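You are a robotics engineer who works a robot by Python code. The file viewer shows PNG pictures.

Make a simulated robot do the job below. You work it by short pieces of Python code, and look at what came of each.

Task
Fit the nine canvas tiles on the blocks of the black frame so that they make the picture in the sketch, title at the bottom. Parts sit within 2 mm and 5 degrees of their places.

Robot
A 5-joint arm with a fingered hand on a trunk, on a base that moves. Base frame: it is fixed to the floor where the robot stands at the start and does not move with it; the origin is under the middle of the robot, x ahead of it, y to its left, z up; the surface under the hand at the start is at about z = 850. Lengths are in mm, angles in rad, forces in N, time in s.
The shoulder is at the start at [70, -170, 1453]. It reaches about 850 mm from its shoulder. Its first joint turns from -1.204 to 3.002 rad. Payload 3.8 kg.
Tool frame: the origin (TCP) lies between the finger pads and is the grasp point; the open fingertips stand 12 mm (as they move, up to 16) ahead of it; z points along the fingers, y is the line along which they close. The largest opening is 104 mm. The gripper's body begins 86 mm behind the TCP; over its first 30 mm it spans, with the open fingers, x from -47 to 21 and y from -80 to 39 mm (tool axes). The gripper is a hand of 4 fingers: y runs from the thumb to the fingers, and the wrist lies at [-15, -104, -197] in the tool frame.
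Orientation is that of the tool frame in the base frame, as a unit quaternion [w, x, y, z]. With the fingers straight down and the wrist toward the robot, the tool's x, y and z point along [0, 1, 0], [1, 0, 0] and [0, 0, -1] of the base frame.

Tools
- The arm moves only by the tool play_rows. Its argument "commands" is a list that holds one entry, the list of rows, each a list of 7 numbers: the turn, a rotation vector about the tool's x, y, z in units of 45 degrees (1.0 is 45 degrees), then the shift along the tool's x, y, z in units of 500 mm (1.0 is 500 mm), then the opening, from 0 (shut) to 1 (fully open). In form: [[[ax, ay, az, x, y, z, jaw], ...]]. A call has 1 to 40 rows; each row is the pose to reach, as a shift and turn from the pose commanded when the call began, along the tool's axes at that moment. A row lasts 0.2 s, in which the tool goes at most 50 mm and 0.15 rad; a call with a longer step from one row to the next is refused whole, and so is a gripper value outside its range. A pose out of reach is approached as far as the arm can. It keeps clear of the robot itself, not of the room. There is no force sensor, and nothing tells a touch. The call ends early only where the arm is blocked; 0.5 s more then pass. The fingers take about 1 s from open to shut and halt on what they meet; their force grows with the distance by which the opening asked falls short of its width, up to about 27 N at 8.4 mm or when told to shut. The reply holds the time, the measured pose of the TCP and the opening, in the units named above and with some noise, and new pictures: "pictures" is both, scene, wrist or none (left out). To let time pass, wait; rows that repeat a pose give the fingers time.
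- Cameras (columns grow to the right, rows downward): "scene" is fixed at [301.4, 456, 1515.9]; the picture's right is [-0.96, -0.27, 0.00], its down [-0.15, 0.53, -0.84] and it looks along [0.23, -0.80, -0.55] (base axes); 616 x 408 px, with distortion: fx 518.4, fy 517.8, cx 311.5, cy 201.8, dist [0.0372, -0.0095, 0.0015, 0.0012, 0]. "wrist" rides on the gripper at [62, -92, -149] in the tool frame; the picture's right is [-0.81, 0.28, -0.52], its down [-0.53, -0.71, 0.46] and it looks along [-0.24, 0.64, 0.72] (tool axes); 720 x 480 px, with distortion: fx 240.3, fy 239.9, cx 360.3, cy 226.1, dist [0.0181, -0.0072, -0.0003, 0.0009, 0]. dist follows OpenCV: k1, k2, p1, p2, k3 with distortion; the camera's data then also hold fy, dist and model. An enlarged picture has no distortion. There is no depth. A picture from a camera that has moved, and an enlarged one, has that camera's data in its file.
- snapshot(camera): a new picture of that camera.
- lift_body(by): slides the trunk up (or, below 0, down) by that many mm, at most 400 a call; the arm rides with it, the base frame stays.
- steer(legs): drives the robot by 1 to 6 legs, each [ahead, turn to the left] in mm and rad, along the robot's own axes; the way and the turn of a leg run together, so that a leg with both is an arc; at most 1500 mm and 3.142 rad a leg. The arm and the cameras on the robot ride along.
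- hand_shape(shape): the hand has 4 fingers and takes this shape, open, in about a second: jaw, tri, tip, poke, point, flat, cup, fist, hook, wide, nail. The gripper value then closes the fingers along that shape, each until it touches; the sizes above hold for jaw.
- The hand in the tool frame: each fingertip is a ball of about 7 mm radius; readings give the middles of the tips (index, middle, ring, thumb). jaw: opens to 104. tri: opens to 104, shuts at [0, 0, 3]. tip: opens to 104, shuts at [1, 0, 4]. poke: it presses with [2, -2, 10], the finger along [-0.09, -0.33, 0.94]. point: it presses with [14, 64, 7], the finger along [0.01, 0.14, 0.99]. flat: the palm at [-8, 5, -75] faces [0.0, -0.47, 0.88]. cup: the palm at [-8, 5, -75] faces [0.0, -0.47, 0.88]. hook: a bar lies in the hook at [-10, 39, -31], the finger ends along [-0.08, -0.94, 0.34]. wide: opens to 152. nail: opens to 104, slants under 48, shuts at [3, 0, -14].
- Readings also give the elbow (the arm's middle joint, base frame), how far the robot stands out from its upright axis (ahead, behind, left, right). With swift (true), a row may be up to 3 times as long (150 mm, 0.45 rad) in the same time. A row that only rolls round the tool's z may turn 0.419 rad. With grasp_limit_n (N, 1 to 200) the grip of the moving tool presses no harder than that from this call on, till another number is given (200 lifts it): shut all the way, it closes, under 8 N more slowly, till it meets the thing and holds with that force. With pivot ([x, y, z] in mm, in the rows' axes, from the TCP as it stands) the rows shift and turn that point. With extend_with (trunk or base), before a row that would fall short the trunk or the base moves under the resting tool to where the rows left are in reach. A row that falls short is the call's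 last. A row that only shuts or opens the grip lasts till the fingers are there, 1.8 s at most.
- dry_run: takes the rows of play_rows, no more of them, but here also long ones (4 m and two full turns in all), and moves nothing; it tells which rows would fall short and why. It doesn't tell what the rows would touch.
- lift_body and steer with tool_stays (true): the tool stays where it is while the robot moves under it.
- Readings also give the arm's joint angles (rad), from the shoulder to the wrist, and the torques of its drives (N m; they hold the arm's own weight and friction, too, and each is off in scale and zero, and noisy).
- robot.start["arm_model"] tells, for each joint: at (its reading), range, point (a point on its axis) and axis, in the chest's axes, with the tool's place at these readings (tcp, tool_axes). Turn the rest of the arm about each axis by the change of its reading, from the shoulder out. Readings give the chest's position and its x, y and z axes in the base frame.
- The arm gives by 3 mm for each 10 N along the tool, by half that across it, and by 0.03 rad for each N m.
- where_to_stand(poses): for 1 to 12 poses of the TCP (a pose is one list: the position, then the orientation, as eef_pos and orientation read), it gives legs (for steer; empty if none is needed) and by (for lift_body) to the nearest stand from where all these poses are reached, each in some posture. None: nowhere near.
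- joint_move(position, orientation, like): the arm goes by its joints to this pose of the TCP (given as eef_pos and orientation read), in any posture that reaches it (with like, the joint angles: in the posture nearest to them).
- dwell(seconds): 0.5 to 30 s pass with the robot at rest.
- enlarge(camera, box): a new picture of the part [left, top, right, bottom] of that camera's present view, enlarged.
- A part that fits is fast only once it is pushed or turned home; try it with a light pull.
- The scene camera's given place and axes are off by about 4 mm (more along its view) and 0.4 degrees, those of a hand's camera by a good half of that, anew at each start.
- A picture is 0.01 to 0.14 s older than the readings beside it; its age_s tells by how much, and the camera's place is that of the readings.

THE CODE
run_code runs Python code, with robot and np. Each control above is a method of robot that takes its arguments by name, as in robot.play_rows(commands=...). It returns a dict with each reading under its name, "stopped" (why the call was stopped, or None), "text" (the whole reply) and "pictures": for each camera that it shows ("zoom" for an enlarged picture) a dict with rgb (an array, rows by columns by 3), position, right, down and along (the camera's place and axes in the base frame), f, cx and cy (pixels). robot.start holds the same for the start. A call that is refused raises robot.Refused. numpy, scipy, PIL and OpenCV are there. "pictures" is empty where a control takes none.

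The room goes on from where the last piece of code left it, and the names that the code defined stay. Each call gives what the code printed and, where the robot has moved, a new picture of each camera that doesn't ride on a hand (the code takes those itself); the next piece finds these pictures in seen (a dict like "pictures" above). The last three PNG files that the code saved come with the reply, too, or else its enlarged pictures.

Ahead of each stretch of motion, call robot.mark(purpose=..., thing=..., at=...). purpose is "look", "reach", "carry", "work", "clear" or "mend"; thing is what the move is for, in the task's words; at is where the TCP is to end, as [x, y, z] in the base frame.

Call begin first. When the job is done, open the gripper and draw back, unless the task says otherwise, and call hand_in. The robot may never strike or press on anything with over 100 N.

Request:
begin()

```text
The code runs in /workdir/runs/start0.
t: 0.0
eef_pos: [378.3, -325.0, 1076.7]
orientation: [0.0, 0.707, 0.707, 0.0]
finger_gap: 103.6
shape: jaw
fingertips: [[5.6, 58.4, 2.5], [-10.9, 58.6, 4.4], [-27.8, 59.1, -0.1], [-0.4, -59.4, 2.2]]
joint angles: [-0.925, 1.881, 0.0, 2.272, 0.0, -0.702, 1.881]
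joint torques: [6.6, 7.28, -0.53, 1.4, 0.09, -0.26, 0.16]
elbow: [169.8, -495.6, 1490.5]
trunk travel left (down, up): [-905.0, 35.0]
robot x, y, heading: [-0.5, 0.8, 0.0]
stands out: [454.0, 272.0, 309.0, 571.0]
chest position: [0.0, -0.3, 1452.3]
chest axes: [[1.0, 0.0, 0.0], [0.0, 1.0, 0.0003], [0.0, -0.0003, 1.0]]
at 0 s; pictures: scene
```

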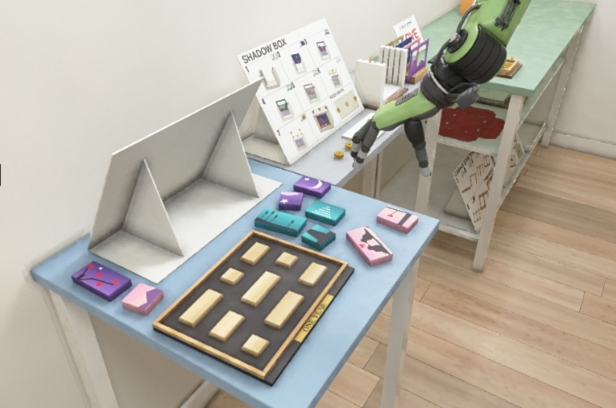

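```python
import numpy as np, cv2, json
from PIL import Image
print(robot.start.keys())
print(robot.start['text'])
print(robot.start['arm_model'])
for k,v in robot.start['pictures'].items():
    print(k,{a:b for a,b in v.items() if a!='rgb'})
w=robot.snapshot(camera='wrist')
print(w['text'])
p=w['pictures']['wrist']
print({a:b for a,b in p.items() if a!='rgb'})
Image.fromarray(p['rgb']).resize((1440,960),Image.LANCZOS).save('w0.png')
z=robot.enlarge(camera='scene',box=[140,160,440,400])
print(z['text'])
Image.fromarray(z['pictures']['zoom']['rgb']).save('z0.png')
print({a:b for a,b in z['pictures']['zoom'].items() if a!='rgb'}, z['pictures']['zoom']['rgb'].shape)
```

```text
dict_keys(['stopped', 'text', 't', 'eef_pos', 'orientation', 'finger_gap', 'shape', 'fingertips', 'joint angles', 'joint torques', 'elbow', 'trunk travel left (down, up)', 'robot x, y, heading', 'stands out', 'chest position', 'chest axes', 'pictures', 'arm_model'])
t: 0.0
eef_pos: [378.3, -325.0, 1076.7]
orientation: [0.0, 0.707, 0.707, 0.0]
finger_gap: 103.6
shape: jaw
fingertips: [[5.6, 58.4, 2.5], [-10.9, 58.6, 4.4], [-27.8, 59.1, -0.1], [-0.4, -59.4, 2.2]]
joint angles: [-0.925, 1.881, 0.0, 2.272, 0.0, -0.702, 1.881]
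joint torques: [6.6, 7.28, -0.53, 1.4, 0.09, -0.26, 0.16]
elbow: [169.8, -495.6, 1490.5]
trunk travel left (down, up): [-905.0, 35.0]
robot x, y, heading: [-0.5, 0.8, 0.0]
stands out: [454.0, 272.0, 309.0, 571.0]
chest position: [0.0, -0.3, 1452.3]
chest axes: [[1.0, 0.0, 0.0], [0.0, 1.0, 0.0003], [0.0, -0.0003, 1.0]]
{'at': [-0.9252, 1.88112, 0.0, 2.27242, 0.0, -0.7018, 1.88094], 'range': [[-1.15192, 2.96706], [-0.40143, 2.56563], [0.0, 0.0], [0.03491, 2.51327], [0.0, 0.0], [-2.00713, 2.00713], [-3.00197, 3.00197]], 'point': [[69.9, -100.0, 0.1], [69.9, -169.2, 0.1], [94.8, -266.2, 18.8], [170.6, -492.5, 38.9], [215.0, -458.3, -38.3], [273.3, -339.9, -178.8], [306.4, -339.9, -222.7]], 'axis': [[0.0, -1.0, 0.0003], [-0.6017, 0.0002, 0.7987], [0.0, 0.0, 0.0], [0.7606, 0.3054, 0.5729], [0.0, 0.0, 0.0], [0.7606, 0.3054, 0.5729], [0.6018, -0.0004, -0.7987]], 'slides': [False, False, False, False, False, False, False], 'tcp': [377.7, -325.0, -376.1], 'tool_axes': [[0.0001, 1.0, -0.0004], [1.0, -0.0001, 0.0], [0.0, -0.0004, -1.0]]}
scene {'position': array([ 301.4,  456. , 1515.9]), 'right': array([-0.9618, -0.2736,  0.    ]), 'down': array([-0.1499,  0.5269, -0.8366]), 'along': array([ 0.2289, -0.8047, -0.5478]), 'f': 518.4, 'cx': 311.5, 'cy': 201.8, 'fy': 517.8, 'dist': array([ 0.0372, -0.0095,  0.0015,  0.0012,  0.    ]), 'model': 'radial', 'age_s': 0.115}
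wrist {'position': array([ 286.3, -265.6, 1225.9]), 'right': array([ 0.2738, -0.8116,  0.5162]), 'down': array([-0.7145, -0.5309, -0.4557]), 'along': array([ 0.644 , -0.244 , -0.7252]), 'f': 240.3, 'cx': 360.3, 'cy': 226.1, 'fy': 239.9, 'dist': array([ 0.0181, -0.0072, -0.0003,  0.0009,  0.    ]), 'model': 'radial', 'age_s': 0.131}
taken
{'position': array([ 286.3, -265.6, 1225.9]), 'right': array([ 0.2738, -0.8116,  0.5162]), 'down': array([-0.7145, -0.5309, -0.4557]), 'along': array([ 0.644 , -0.244 , -0.7252]), 'f': 240.3, 'cx': 360.3, 'cy': 226.1, 'fy': 239.9, 'dist': array([ 0.0181, -0.0072, -0.0003,  0.0009,  0.    ]), 'model': 'radial', 'age_s': 0.131}
1.72 times; it has an f, cx and cy of its own
{'position': array([ 301.4,  456. , 1515.9]), 'right': array([-0.9618, -0.2736,  0.    ]), 'down': array([-0.1499,  0.5269, -0.8366]), 'along': array([ 0.2289, -0.8047, -0.5478]), 'f': 891.1, 'cx': 344.8, 'cy': 71.8, 'age_s': 0.115} (411, 616, 3)
at 0 s; pictures: w0.png, z0.png
```

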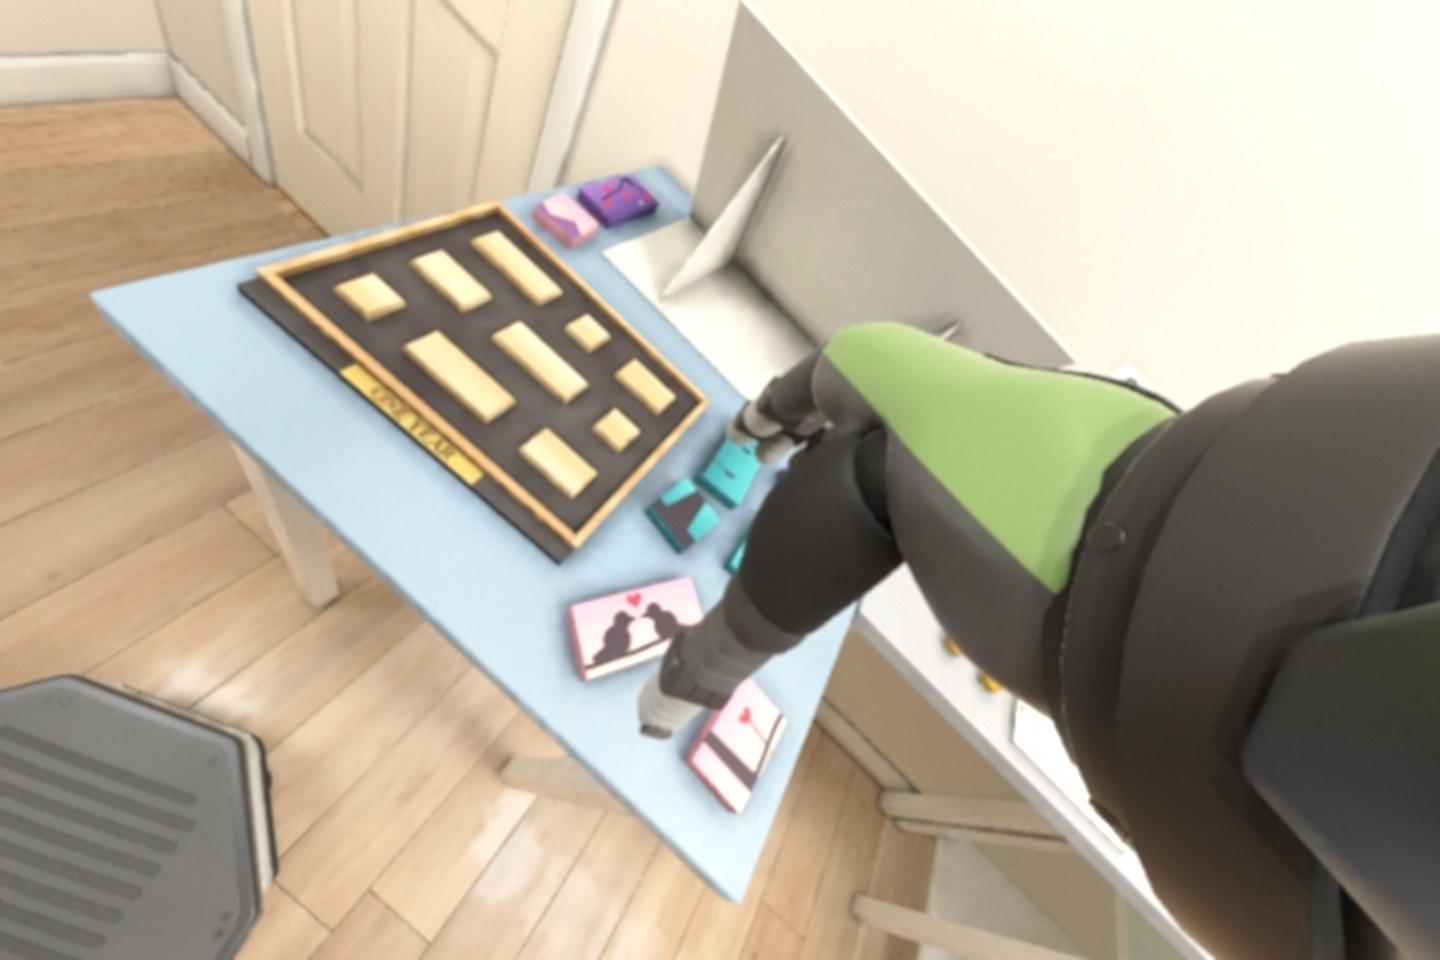

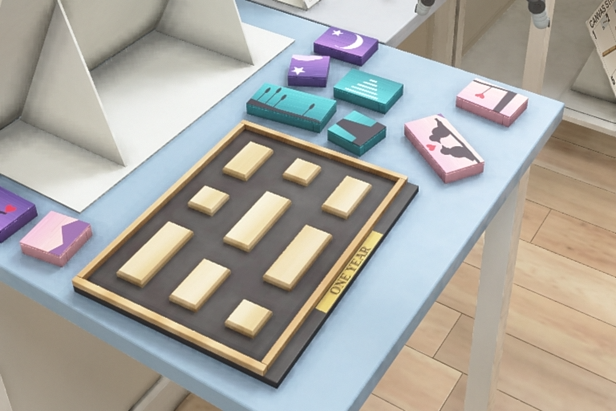

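```python
def zoom(cam,box,name=None,scale=1.0):
    z=robot.enlarge(camera=cam,box=box)
    p=z['pictures']['zoom']
    if name:
        im=Image.fromarray(p['rgb'])
        if scale!=1: im=im.resize((int(im.width*scale),int(im.height*scale)),Image.LANCZOS)
        im.save(name)
    return p
a=zoom('scene',[225,10,375,170],'a.png',2)
b=zoom('scene',[430,130,540,245],'b.png',2)
c=zoom('scene',[20,60,320,320],'c.png',2)
```

```text
at 0 s; pictures: a.png, b.png, c.png
```

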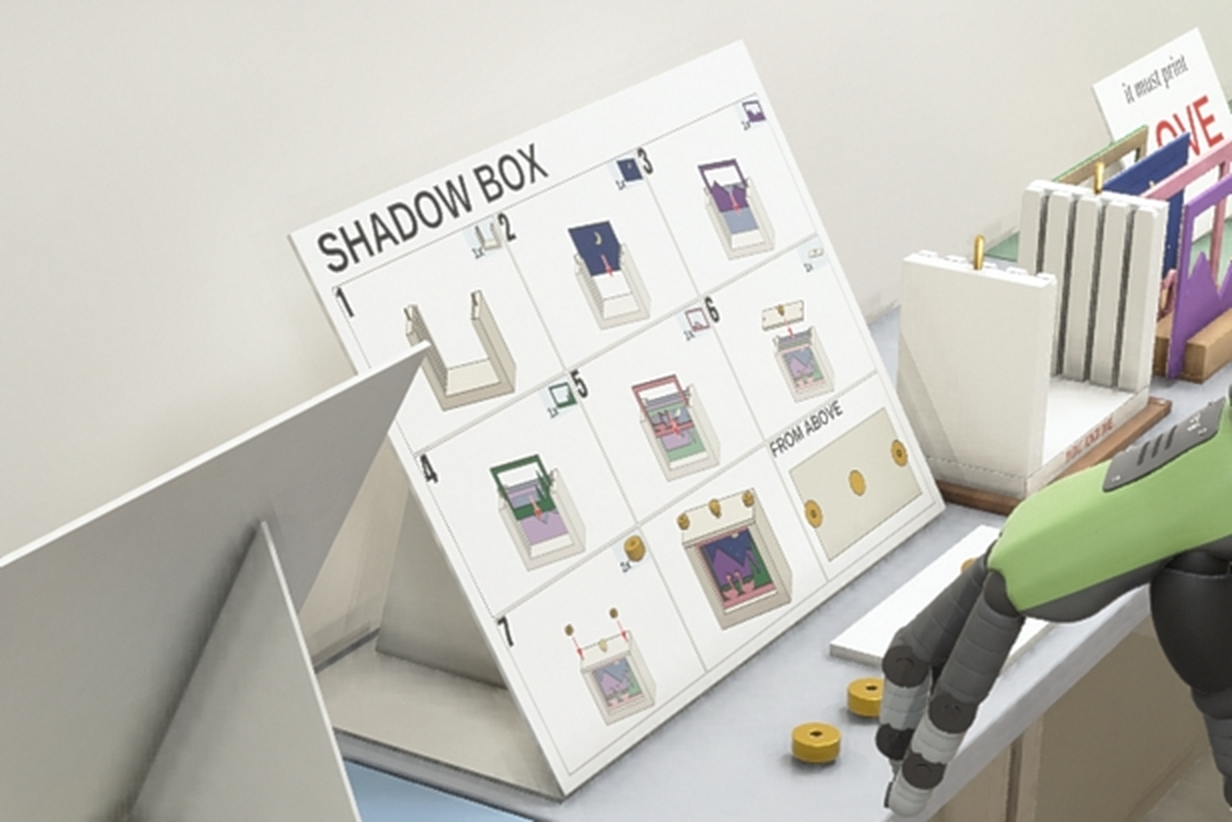

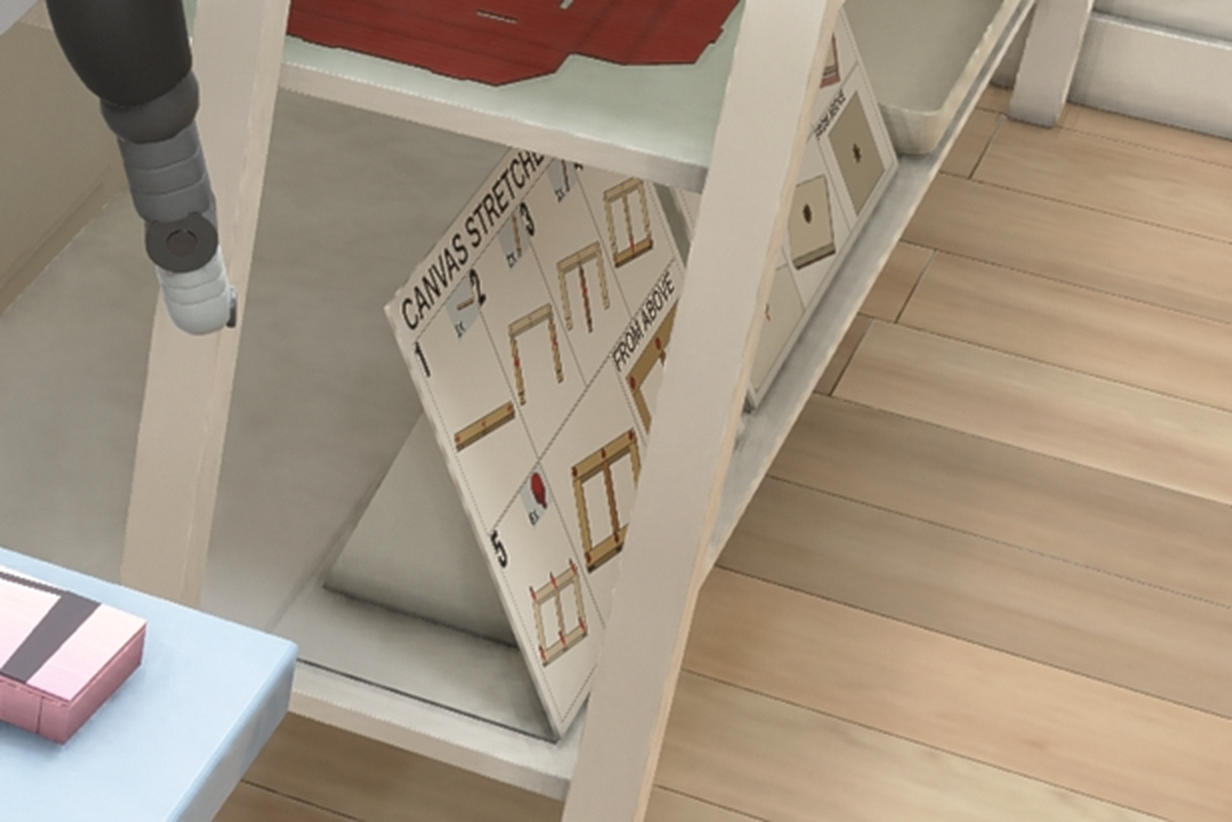

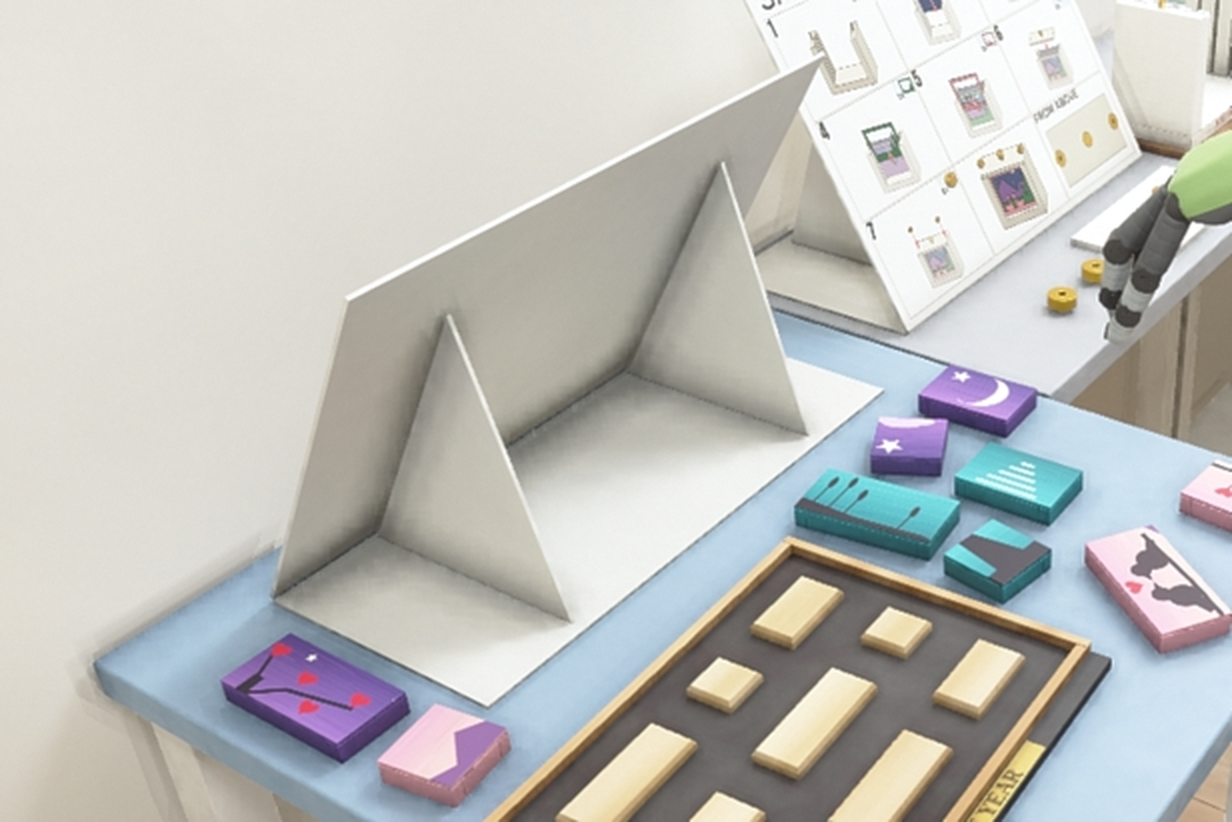

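```python
from scipy.spatial.transform import Rotation as Rot
def ray(p,uv):
    uv=np.atleast_2d(np.array(uv,float))
    fy=p.get('fy',p['f'])
    K=np.array([[p['f'],0,p['cx']],[0,fy,p['cy']],[0,0,1]])
    if 'dist' in p and p['dist'] is not None:
        n=cv2.undistortPoints(uv.reshape(-1,1,2),K,np.array(p['dist'])).reshape(-1,2)
    else:
        n=(uv-[p['cx'],p['cy']])/[p['f'],fy]
    d=n[:,:1]*p['right']+n[:,1:]*p['down']+p['along']
    return d/np.linalg.norm(d,axis=1,keepdims=True)
def onz(p,uv,z):
    d=ray(p,uv); o=np.array(p['position'])
    return o+d*((z-o[2])/d[:,2:3])
def proj(p,X):
    X=np.atleast_2d(np.array(X,float))-p['position']
    c=np.stack([X@p['right'],X@p['down'],X@p['along']],1)
    x=c[:,0]/c[:,2]; y=c[:,1]/c[:,2]
    if 'dist' in p and p['dist'] is not None:
        k1,k2,p1,p2,k3=p['dist']; r2=x*x+y*y
        f=1+k1*r2+k2*r2**2+k3*r2**3
        x,y=x*f+2*p1*x*y+p2*(r2+2*x*x), y*f+p1*(r2+2*y*y)+2*p2*x*y
    return np.stack([p['f']*x+p['cx'],p.get('fy',p['f'])*y+p['cy']],1)
def tri(obs):
    A=np.zeros((3,3));b=np.zeros(3)
    ds=[]
    for p,uv in obs:
        d=ray(p,uv)[0];M=np.eye(3)-np.outer(d,d);A+=M;b+=M@p['position'];ds.append((M,p['position']))
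    X=np.linalg.solve(A,b)
    return X,[round(float(np.linalg.norm(M@(X-o))),1) for M,o in ds]
np.set_printoptions(precision=1,suppress=True,linewidth=160)
S0=robot.start['pictures']['scene']; W0=w['pictures']['wrist']
h=lambda u,v:((u+.5)/2-.5,(v+.5)/2-.5)
print('table',onz(S0,[(30,270),(440,219),(247,157)],850))
print('table w',onz(W0,[h(92,293),h(737,900),h(661,166)],850))
print('tbl corner',tri([(S0,(440,219)),(W0,h(737,900))]), tri([(S0,(30,270)),(W0,h(661,166))]))
print('stand base',onz(c,[h(274,597),h(490,706),h(884,391),h(380,535),h(627,372)],852))
print('stand top L',tri([(c,h(348,298)),(W0,h(744,2))]))
print('stand top R',tri([(c,h(822,60)),(W0,h(1075,362))]))
print('stand baseL',tri([(c,h(490,706)),(W0,h(604,253))]),tri([(c,h(274,597)),(W0,h(692,216))]))
print('frame',tri([(c,h(789,538)),(W0,h(709,402))]),tri([(c,h(1090,645)),(W0,h(574,548))]))
```

```text
table [[1038.8 -141.3  850. ]
 [ 285.6 -533.3  850. ]
 [ 807.8 -687.3  850. ]]
table w [[ 444.1   32.1  850. ]
 [ 283.9 -518.6  850. ]
 [1035.6 -140.6  850. ]]
tbl corner (array([ 285. , -506.5,  868. ]), [1.0, 1.0]) (array([1037.9, -140.6,  849.8]), [0.9, 0.9])
stand base [[ 968.9 -225.2  852. ]
 [ 780.7 -170.4  852. ]
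 [ 670.1 -578.5  852. ]
 [ 941.2 -303.8  852. ]
 [ 876.2 -550.2  852. ]]
stand top L (array([ 820.9, -180.3, 1114.3]), [1.0, 1.0])
stand top R (array([ 710. , -585.1, 1112.4]), [0.8, 0.8])
stand baseL (array([ 778.7, -168.2,  853.8]), [0.6, 0.6]) (array([ 963.8, -220. ,  857.1]), [0.0, 0.0])
frame (array([ 659.1, -353.6,  868.3]), [2.6, 2.6]) (array([ 443. , -303.4,  867.6]), [2.4, 2.4])
at 0 s; pictures: none, as the robot has not moved
```

```python
Zs={}
Zs['t1']=zoom('scene',[245,170,355,255],'a.png',2)
Zs['t2']=zoom('scene',[330,195,430,275],'b.png',2)
Zs['t3']=zoom('scene',[65,250,170,322],'c.png',2)
```

```text
at 0 s; pictures: a.png, b.png, c.png
```

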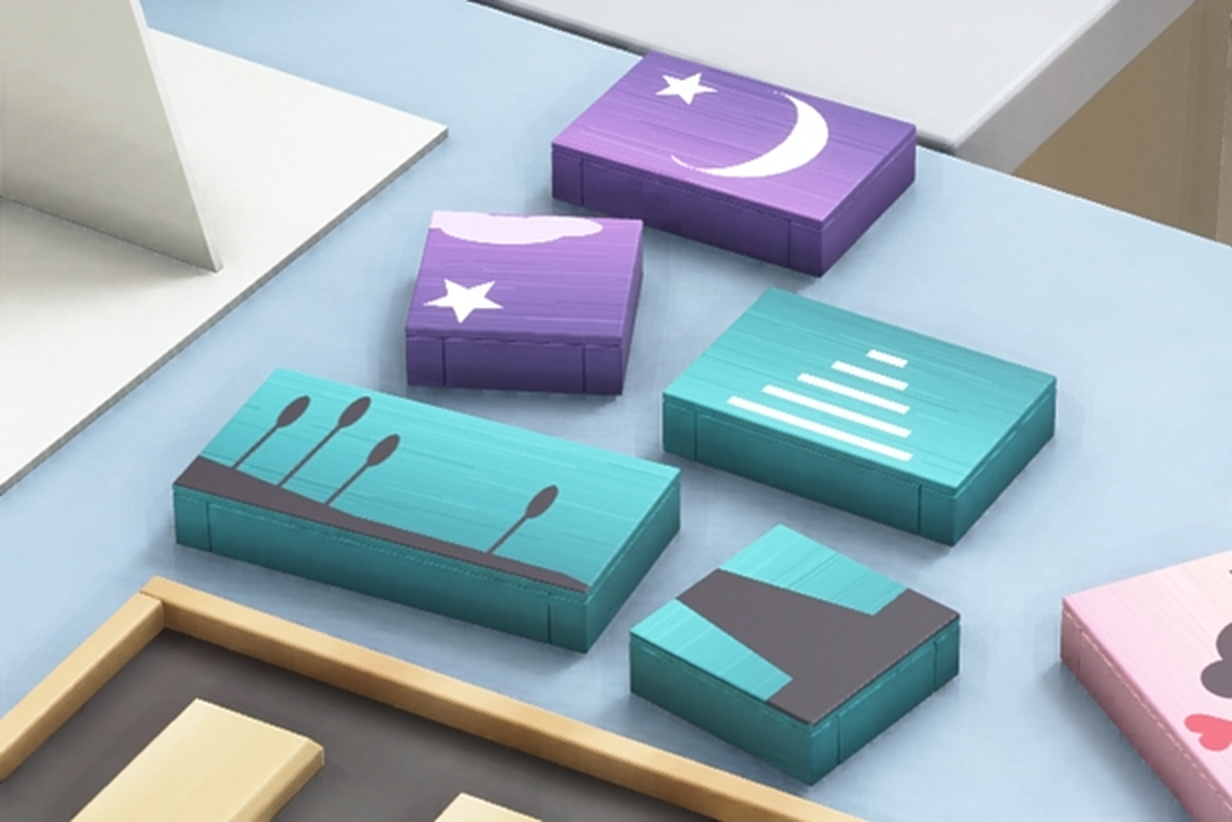

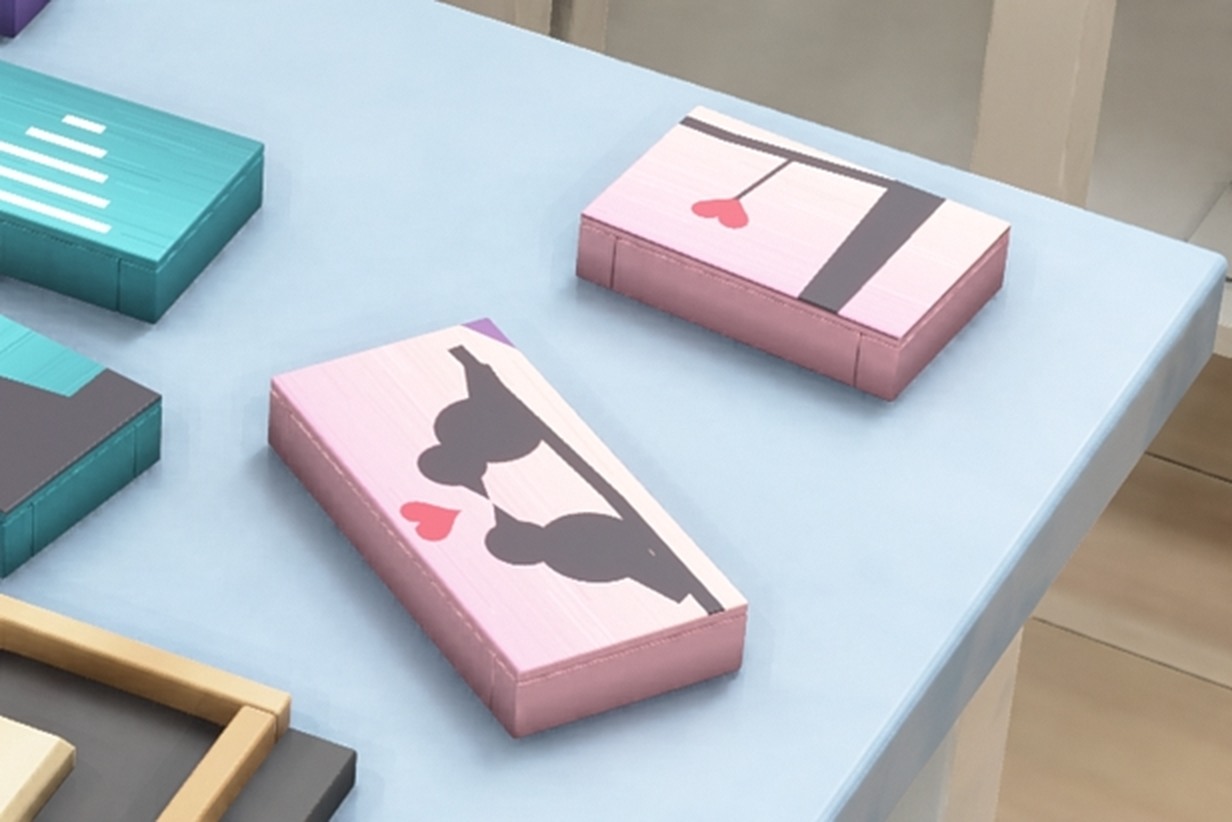

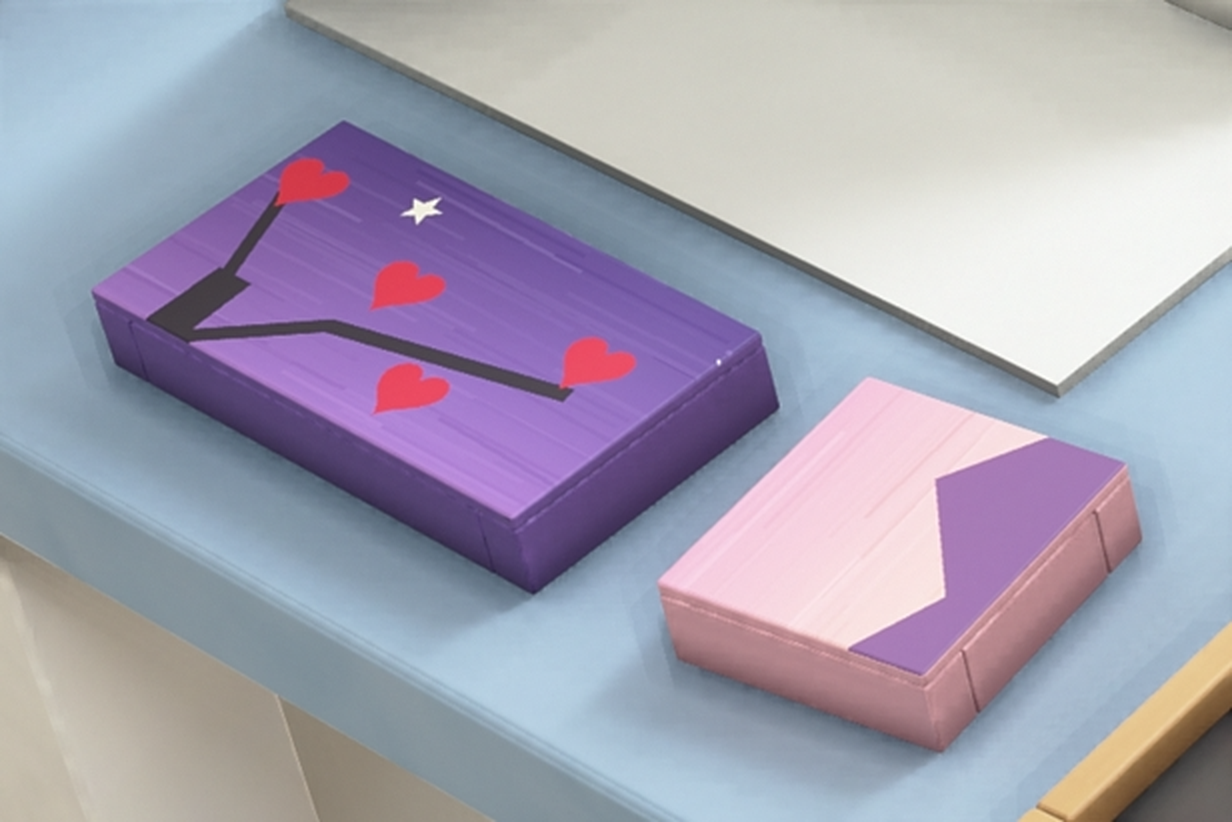

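```python
Zs['f']=zoom('scene',[148,222,360,388],'a.png',2)
Zw={}
Zw['f']=zoom('wrist',[112,92,362,288],'b.png',2)
Zw['t']=zoom('wrist',[270,205,410,415],'c.png',2)
print(Zw['f']['rgb'].shape)
```

```text
(482, 720, 3)
at 0 s; pictures: a.png, b.png, c.png
```

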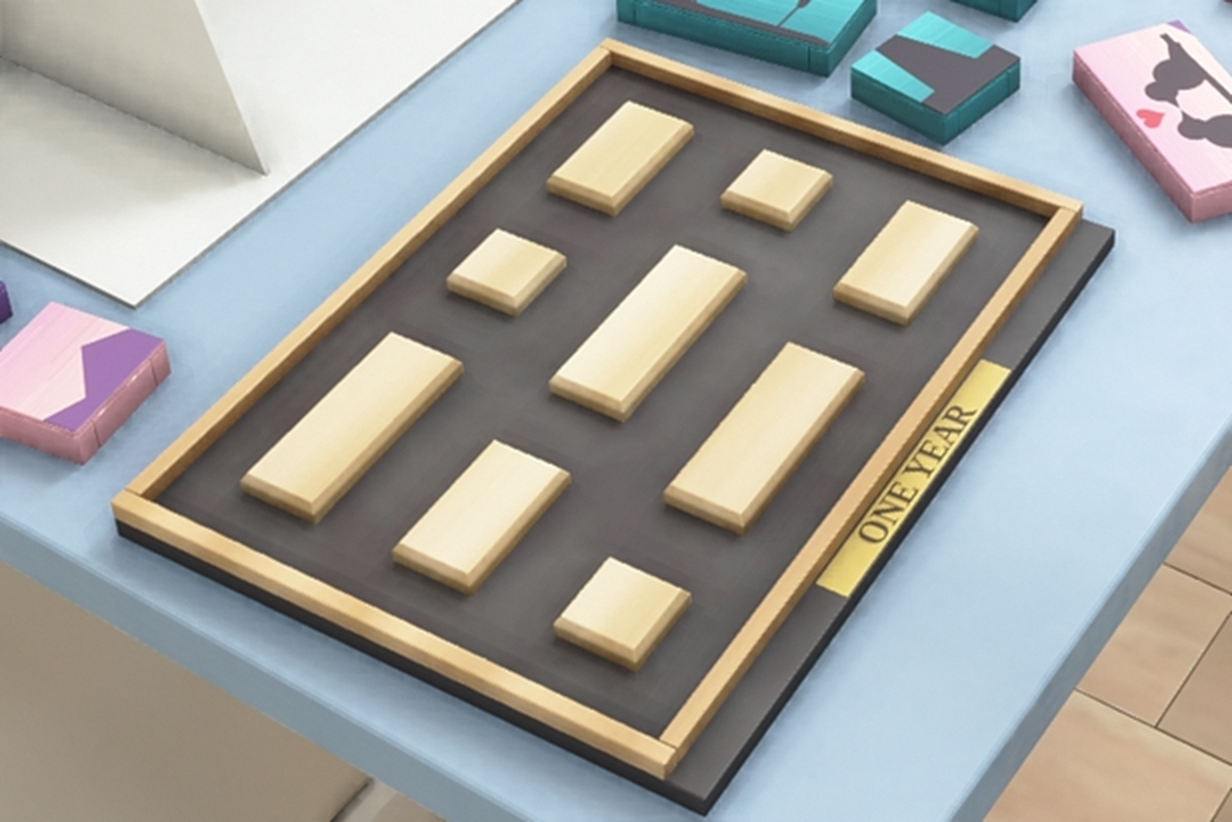

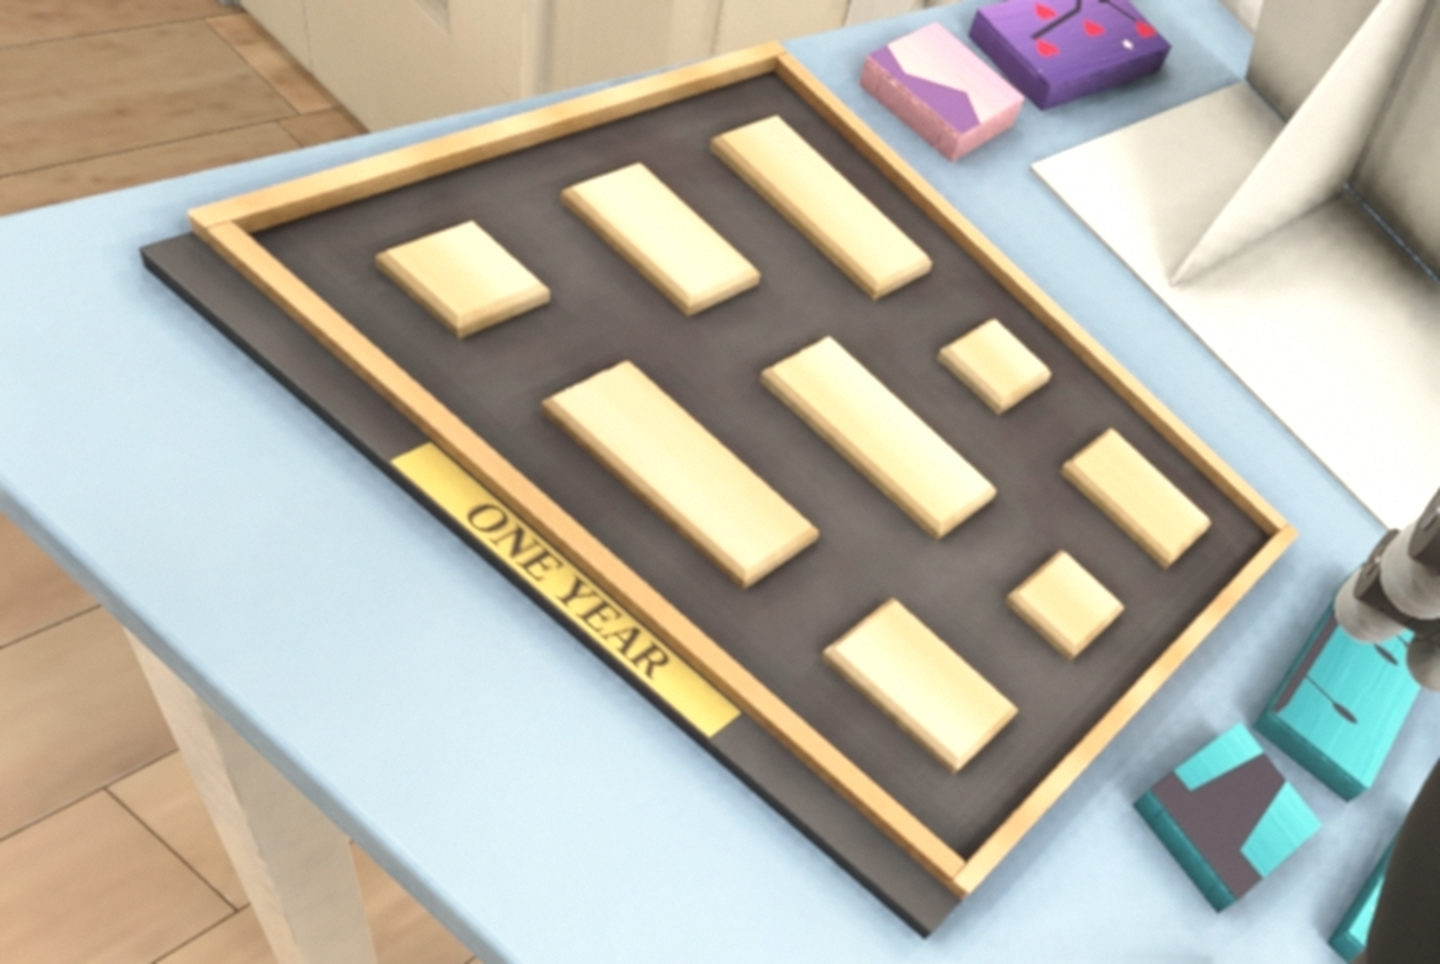

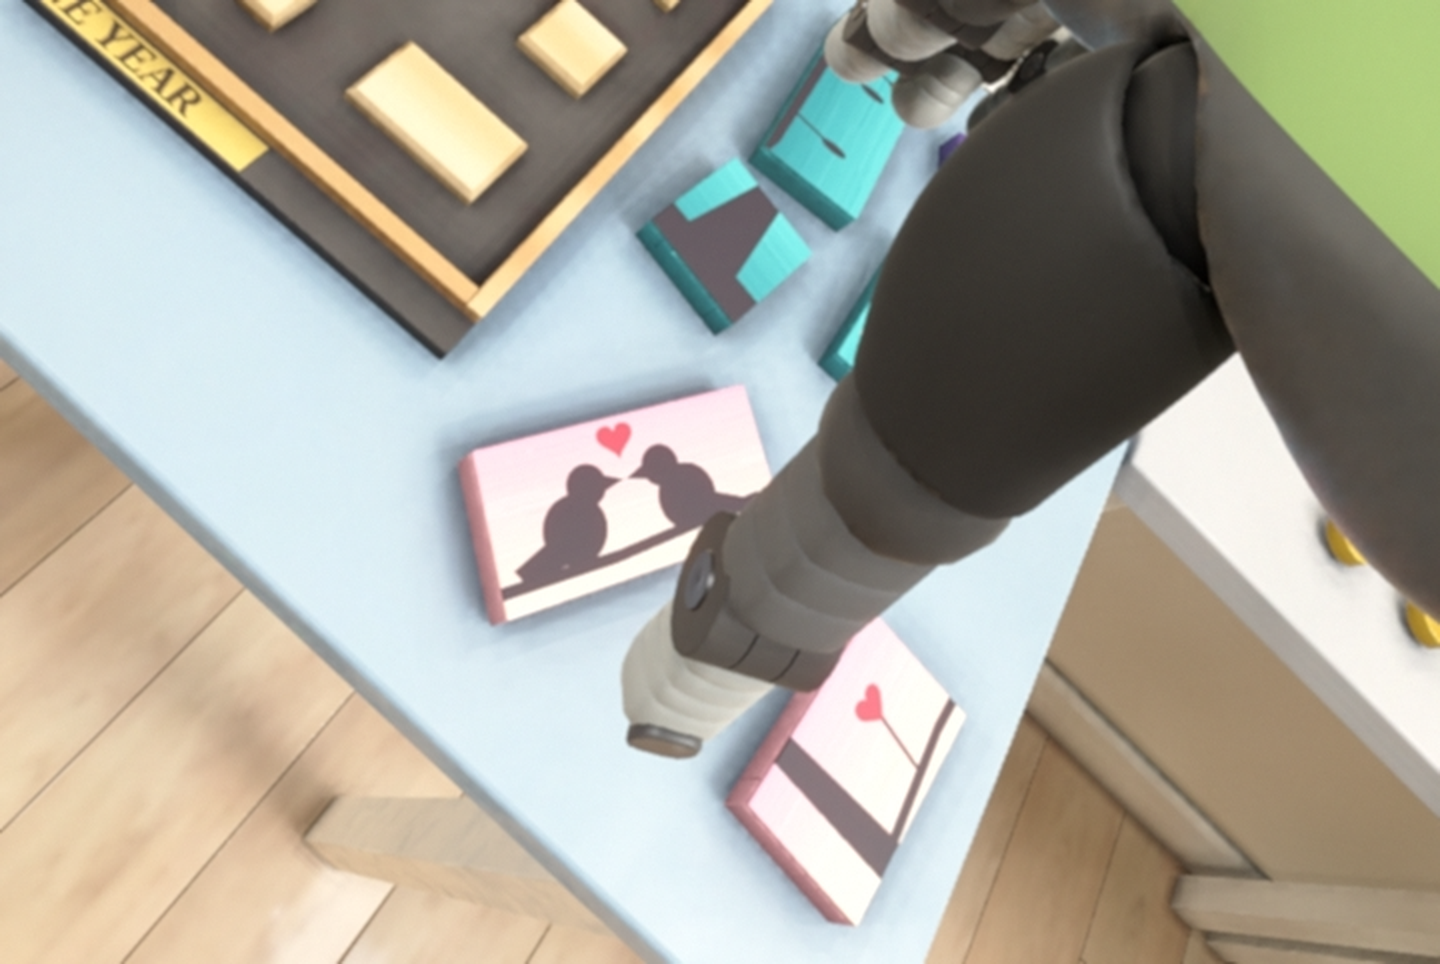

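```python
AM=robot.start['arm_model']
q0=np.array(AM['at']); PT=np.array(AM['point']); AX=np.array(AM['axis'],float)
ACT=[0,1,3,5,6]
for i in ACT: AX[i]/=np.linalg.norm(AX[i])
tcp0=np.array(AM['tcp']); 
R0=np.array(AM['tool_axes']).T
u_,s_,vt_=np.linalg.svd(R0); R0=u_@vt_
RNG=np.array(AM['range'])
def rotv(a,t):
    K=np.array([[0,-a[2],a[1]],[a[2],0,-a[0]],[-a[1],a[0],0]])
    return np.eye(3)+np.sin(t)*K+(1-np.cos(t))*K@K
def fk(q,full=False):
    R=np.eye(3);t=np.zeros(3);pts=[];axs=[]
    for i in ACT:
        pts.append(R@PT[i]+t);axs.append(R@AX[i])
        Ri=rotv(AX[i],q[i]-q0[i]); ti=PT[i]-Ri@PT[i]
        t=R@ti+t; R=R@Ri
    if full: return R@tcp0+t,R@R0,np.array(pts),np.array(axs)
    return R@tcp0+t,R@R0
print(fk(np.zeros(7),True))
print(R0.T@(PT[5]-tcp0),R0.T@(PT[6]-tcp0),np.round(R0.T@AX[6],4).tolist())
# tiles: top corners
T={}
T['moon']=('t1',[(552,144),(822,220),(916,125),(652,51)],[(822,276),(553,199)])
T['cloud']=('t1',[(407,331),(627,337),(644,219),(433,211)],[(622,394),(407,385)])
T['refl']=('t1',[(663,393),(953,487),(1056,378),(772,288)],[(951,545),(663,449)])
T['reeds']=('t1',[(173,483),(586,589),(681,468),(276,368)],[(585,653),(176,544)])
T['root']=('t1',[(630,634),(812,724),(960,614),(779,524)],[(811,785),(631,693)])
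T['trunk']=('t2',[(581,214),(899,338),(1011,225),(698,105)],[(893,401),(577,276)])
T['birds']=('t2',[(271,379),(517,673),(748,604),(487,318)],[(514,738),(268,445)])
T['branch']=('t3',[(92,292),(512,520),(761,335),(343,121)],[(533,593),(116,364)])
T['hill']=('t3',[(658,582),(923,676),(1128,463),(868,377)],[(942,752),(678,658)])
for k,(zk,top,bot) in T.items():
    p=Zs[zk]
    B=onz(p,[h(*x) for x in bot],850)
    # height
    d=ray(p,h(*top[1]))[0]; o=p['position']
    s=((B[0]-o)[:2]@d[:2])/(d[:2]@d[:2]); H=(o+s*d)[2]-850
    X=onz(p,[h(*x) for x in top],866)
    e=np.roll(X,-1,0)-X
    print(k,'H',round(H,1),X.mean(0),np.linalg.norm(e,axis=1),np.degrees(np.arctan2(e[:,1],e[:,0])))
```

```text
(array([  34.6, -154.5, -843.3]), array([[-0. ,  0.8, -0.6],
       [ 1. , -0. , -0. ],
       [-0. , -0.6, -0.8]]), array([[  69.9, -100. ,    0.1],
       [  69.9, -169.2,    0.1],
       [  99.6, -169.3, -339.4],
       [  70. , -169.4, -622.9],
       [  70. , -169.4, -677.9]]), array([[ 0., -1.,  0.],
       [-1., -0., -0.],
       [ 0., -1.,  0.],
       [ 0., -1.,  0.],
       [ 0., -0., -1.]]))
[ -15.  -104.4 -197.3] [ -15.   -71.3 -153.4] [-0.0, 0.6018, 0.7987]
moon H 16.2 [ 593.  -575.5  866. ] [75.6 50.9 76.1 52. ] [ 167.8 -102.6  -13.    77.9]
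cloud H 16.1 [ 623.1 -500.   866. ] [51.8 52.1 51.7 53.2] [-166.9  -77.7   11.8  102.1]
refl H 16.1 [ 534.6 -475.6  866. ] [75.5 50.6 75.9 51.3] [ 166.1 -104.4  -14.4   76.1]
reeds H 17.4 [ 619.3 -413.9  866. ] [102.   50.2 102.8  50.3] [172.7 -98.   -7.3  82.9]
root H 16.3 [ 524.9 -383.2  866. ] [49.9 50.5 51.3 51.9] [ 156.9 -114.3  -24.7   67.2]
trunk H 16.2 [ 376.  -494.6  866. ] [75.9 50.9 76.7 51.9] [ 159.5 -110.6  -21.3   70.2]
birds H 16.0 [ 419.  -384.8  866. ] [102.5  51.  103.2  50.8] [ 129.8 -140.1  -50.1   40.6]
branch H 15.7 [ 880.6 -144.1  866. ] [102.2  50.8 103.   51.1] [ 164.1 -105.7  -16.1   75.2]
hill H 16.2 [ 780.  -121.6  866. ] [50.8 51.1 51.1 50.9] [172.4 -97.2  -7.4  83.2]
at 0 s; pictures: none, as the robot has not moved
```

```python
def dr(rows):
    r=robot.dry_run(commands=[rows]); return r
for name,row in [('down200',[0,0,0,0,0,.4,1]),('down50',[0,0,0,0,0,.1,1]),('fwd200',[0,0,0,0,.4,0,1]),('left200',[0,0,0,.4,0,0,1]),('yaw45',[0,0,1,0,0,0,1]),('yaw-45',[0,0,-1,0,0,0,1]),('yaw10',[0,0,.22,0,0,0,1])]:
    r=dr([row]); print(name,r['text'],'\n')
print(r.keys())
r=robot.where_to_stand(poses=[[550,-200,870,0,.707,.707,0]]);print(r['text'])
```

```text
down200 would fall short: row 1 (row 1: the arm can't take that pose from this posture; short by 199.0 mm and 0.0 rad; the last pose is in reach with the trunk moved by -200.0 mm; with extend_with the robot looks for a place from which the rows are in reach)
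fingertips at the last pose, as now bent (base frame): [[436.0, -319.0, 873.0], [437.0, -336.0, 872.0], [437.0, -353.0, 876.0], [319.0, -325.0, 874.0]] 

down50 would fall short: row 1 (row 1: the arm can't take that pose from this posture; short by 49.0 mm and 0.0 rad; the last pose is in reach with the trunk moved by -50.0 mm; with extend_with the robot looks for a place from which the rows are in reach)
fingertips at the last pose, as now bent (base frame): [[436.0, -319.0, 1023.0], [437.0, -336.0, 1022.0], [437.0, -353.0, 1026.0], [319.0, -325.0, 1024.0]] 

fwd200 would fall short: row 1 (row 1: the arm can't take that pose from this posture; short by 196.0 mm and 0.0 rad; no clear posture reaches the last pose from here; it does with the base 200.0 mm ahead and 0.0 to the left; it does with the tool turned by [-0.367, -0.367, 0.0] rad about the base axes; with extend_with the robot looks for a place from which the rows are in reach)
fingertips at the last pose, as now bent (base frame): [[636.0, -319.0, 1073.0], [637.0, -336.0, 1072.0], [637.0, -353.0, 1076.0], [519.0, -325.0, 1074.0]] 

left200 would fall short: row 1 (row 1: the arm can't take that pose from this posture; short by 198.0 mm and 0.0 rad; no clear posture reaches the last pose from here; with extend_with the robot looks for a place from which the rows are in reach)
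fingertips at the last pose, as now bent (base frame): [[436.0, -119.0, 1073.0], [437.0, -136.0, 1072.0], [437.0, -153.0, 1076.0], [319.0, -125.0, 1074.0]] 

yaw45 would fall short: row 1 (row 1: the arm can't take that pose from this posture; short by 2.0 mm and 0.733 rad; no clear posture reaches the last pose from here; it does with the tool turned by [0.192, -0.192, 0.0] rad about the base axes; with extend_with the robot looks for a place from which the rows are in reach)
fingertips at the last pose, as now bent (base frame): [[423.0, -362.0, 1073.0], [412.0, -375.0, 1072.0], [400.0, -387.0, 1076.0], [336.0, -284.0, 1074.0]] 

yaw-45 would fall short: row 1 (row 1: the arm can't take that pose from this posture; short by 2.0 mm and 0.733 rad; no clear posture reaches the last pose from here; with extend_with the robot looks for a place from which the rows are in reach)
fingertips at the last pose, as now bent (base frame): [[415.0, -280.0, 1073.0], [427.0, -291.0, 1072.0], [439.0, -303.0, 1076.0], [336.0, -367.0, 1074.0]] 

yaw10 would fall short: row 1 (row 1: the arm can't take that pose from this posture; short by 2.0 mm and 0.087 rad; no clear posture reaches the last pose from here; with extend_with the robot looks for a place from which the rows are in reach)
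fingertips at the last pose, as now bent (base frame): [[436.0, -329.0, 1073.0], [434.0, -346.0, 1072.0], [431.0, -363.0, 1076.0], [320.0, -315.0, 1074.0]] 

dict_keys(['stopped', 'text', 'would fall short', 'fingertips at the last pose, as now bent (base frame)', 'pictures'])
legs: [[0.0, 0.262]]
by: -200.0
at 0 s; pictures: scene
```

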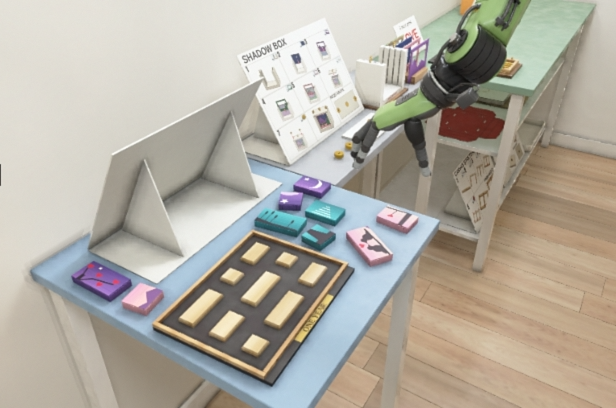

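```python
from scipy.optimize import least_squares
p=Zs['f']
print('rim',onz(p,[h(111,499),h(667,764),h(1083,203),h(608,38)],868))
print('plate',onz(p,[h(706,799),h(1115,230)],858), onz(p,[h(705,815),h(119,533),h(1114,246)],850))
blk={'moon':[(630,101),(683,118),(609,197),(555,175)],'cloud':[(498,229),(556,249),(512,295),(454,273)],'branch':[(393,333),(453,357),(310,501),(251,474)],
'hill':[(766,150),(822,168),(785,209),(730,190)],'birds':[(676,245),(735,267),(619,399),(559,376)],'trunk':[(496,439),(561,466),(465,573),(402,544)],
'refl':[(908,201),(968,221),(903,307),(843,284)],'reeds':[(789,342),(853,367),(739,511),(675,484)],'root':[(612,557),(680,587),(633,648),(565,616)]}
th=np.radians(-13)
for k,v in blk.items():
    X=onz(p,[h(*x) for x in v],866); e=np.roll(X,-1,0)-X
    print(k,X.mean(0),np.linalg.norm(e,axis=1),np.degrees(np.arctan2(e[:,1],e[:,0])))
import matplotlib
print(matplotlib.__version__)
```

```text
rim [[ 728.3  -66.5  868. ]
 [ 509.6  -16.   868. ]
 [ 445.3 -308.3  868. ]
 [ 662.6 -359.1  868. ]]
plate [[ 496.9  -14.4  858. ]
 [ 432.  -307.6  858. ]] [[ 497.7  -14.6  850. ]
 [ 729.3  -67.7  850. ]
 [ 432.  -307.4  850. ]]
moon [ 632.2 -293.9  866. ] [25.3 56.1 26.4 54.2] [ 169.3   78.9  -14.9 -102.2]
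cloud [ 649.1 -217.3  866. ] [26.4 29.3 26.4 28.6] [ 169.6   78.4  -11.8 -101.8]
branch [ 668.2 -127.6  866. ] [27.  80.  25.9 79.6] [ 167.9   77.3  -13.  -102. ]
hill [ 565.7 -291.8  866. ] [25.4 28.6 24.9 28.2] [ 169.3   77.2  -11.7 -101.7]
birds [ 585.2 -201.8  866. ] [26.4 79.7 25.4 80.2] [ 167.4   77.9  -11.4 -101.4]
trunk [ 607.5 -100.4  866. ] [27.3 54.8 26.  54.5] [ 167.8   77.3  -13.1 -101.4]
refl [ 504.3 -263.8  866. ] [26.1 55.  25.8 54.1] [ 168.5   78.7  -13.5 -101. ]
reeds [ 527.  -162.8  866. ] [26.9 79.  25.7 79.1] [ 166.9   77.6  -12.9 -101.5]
root [546.2 -73.5 866. ] [26.8 28.5 26.6 28.2] [ 167.1   78.3  -13.6 -101.2]
Traceback (most recent call last):
  File "code8", line 13, in <module>
    import matplotlib
ModuleNotFoundError: No module named 'matplotlib'
at 0 s; pictures: none, as the robot has not moved
```

```python
print(np.round(PT,1)); 
P0z=fk(np.zeros(7),True)
# ideal model
def Rx(a): return rotv(np.array([1.,0,0]),a)
def Ry(a): return rotv(np.array([0,1.,0]),a)
def Rz(a): return rotv(np.array([0,0,1.]),a)
SH=np.array([69.9,-169.3,0.1])
def Rdown(psi):  # tool y along heading psi
    c_,s_=np.cos(psi),np.sin(psi)
    return np.array([[-s_,c_,0],[c_,s_,0],[0,0,-1.]]).T
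RT0=P0z[1]; aT=R0.T@AX[6]; wT=R0.T@(PT[5]-tcp0)
def wrap(a): return (a+np.pi)%(2*np.pi)-np.pi
def fam(R,phi,q3):
    # all postures with tool orientation R: phi = roll angle q6
    R5=R@RT0.T@Rz(phi)   # = Ry(-q0)Rx(-q1)Ry(-(q3+q5))
    n=R5[:,1]; out=[]
    for sg in (1,-1):
        q1=sg*np.arccos(np.clip(n[1],-1,1))
        # Rx(-q1)y=(0,c,-s); Ry(-q0): x= s*sin(q0), z=-s*cos(q0)
        s_=np.sin(q1)
        if abs(s_)<1e-9: continue
        qa=np.arctan2(n[0]/s_,-n[2]/s_)
        M=(Ry(-qa)@Rx(-q1)).T@R5
        q35=-np.arctan2(M[0,2],M[0,0])
        q=np.array([qa,q1,0,q3,0,wrap(q35-q3),phi]); out.append(q)
    return out
def inlim(q,m=0.0): return all(RNG[i,0]+m<=q[i]<=RNG[i,1]-m for i in ACT)
print(fam(R0,q0[6],q0[3]))
import collections
tiles_img=[]
for psid in [-180,-150,-120,-90,-60,-45,-30,-15,-5,5,15,30,45,60,90,120,150]:
    R=Rdown(np.radians(psid)); img=np.full((300,300,3),255,np.uint8); n=0
    for phi in np.arange(-3,3,0.03):
        for q3 in np.arange(0.15,2.5,0.06):
            for q in fam(R,phi,q3):
                if not inlim(q,0.03): continue
                X,_,pts,_=fk(q,True)
                zc=860-X[2]
                if zc>1487 : continue
                el=pts[2][2]+zc
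                if el<930 or zc<950: col=(200,200,200)
                else:
                    t=np.clip((zc-950)/540,0,1); col=tuple(int(v) for v in cv2.applyColorMap(np.uint8([[t*255]]),cv2.COLORMAP_JET)[0,0][::-1])
                cv2.circle(img,(int(110-X[1]/5),int(220-X[0]/5)),2,col,-1)
    cv2.circle(img,(110,220),54,(0,0,0),1); cv2.putText(img,str(psid),(5,20),0,.7,(0,0,0),2)
    for g in range(0,1000,200): cv2.line(img,(0,220-g//5),(8,220-g//5),(0,0,0),1)
    cv2.rectangle(img,(0,0),(299,299),(0,0,0),1)
    tiles_img.append(img)
tiles_img.append(np.zeros_like(img))
Image.fromarray(np.vstack([np.hstack(tiles_img[i*6:i*6+6]) for i in range(3)])).save('a.png')
```

```text
[[  69.9 -100.     0.1]
 [  69.9 -169.2    0.1]
 [  94.8 -266.2   18.8]
 [ 170.6 -492.5   38.9]
 [ 215.  -458.3  -38.3]
 [ 273.3 -339.9 -178.8]
 [ 306.4 -339.9 -222.7]]
[array([-0.9,  1.9,  0. ,  2.3,  0. , -0.7,  1.9]), array([ 2.2, -1.9,  0. ,  2.3,  0. ,  2.4,  1.9])]
at 0 s; pictures: a.png
```

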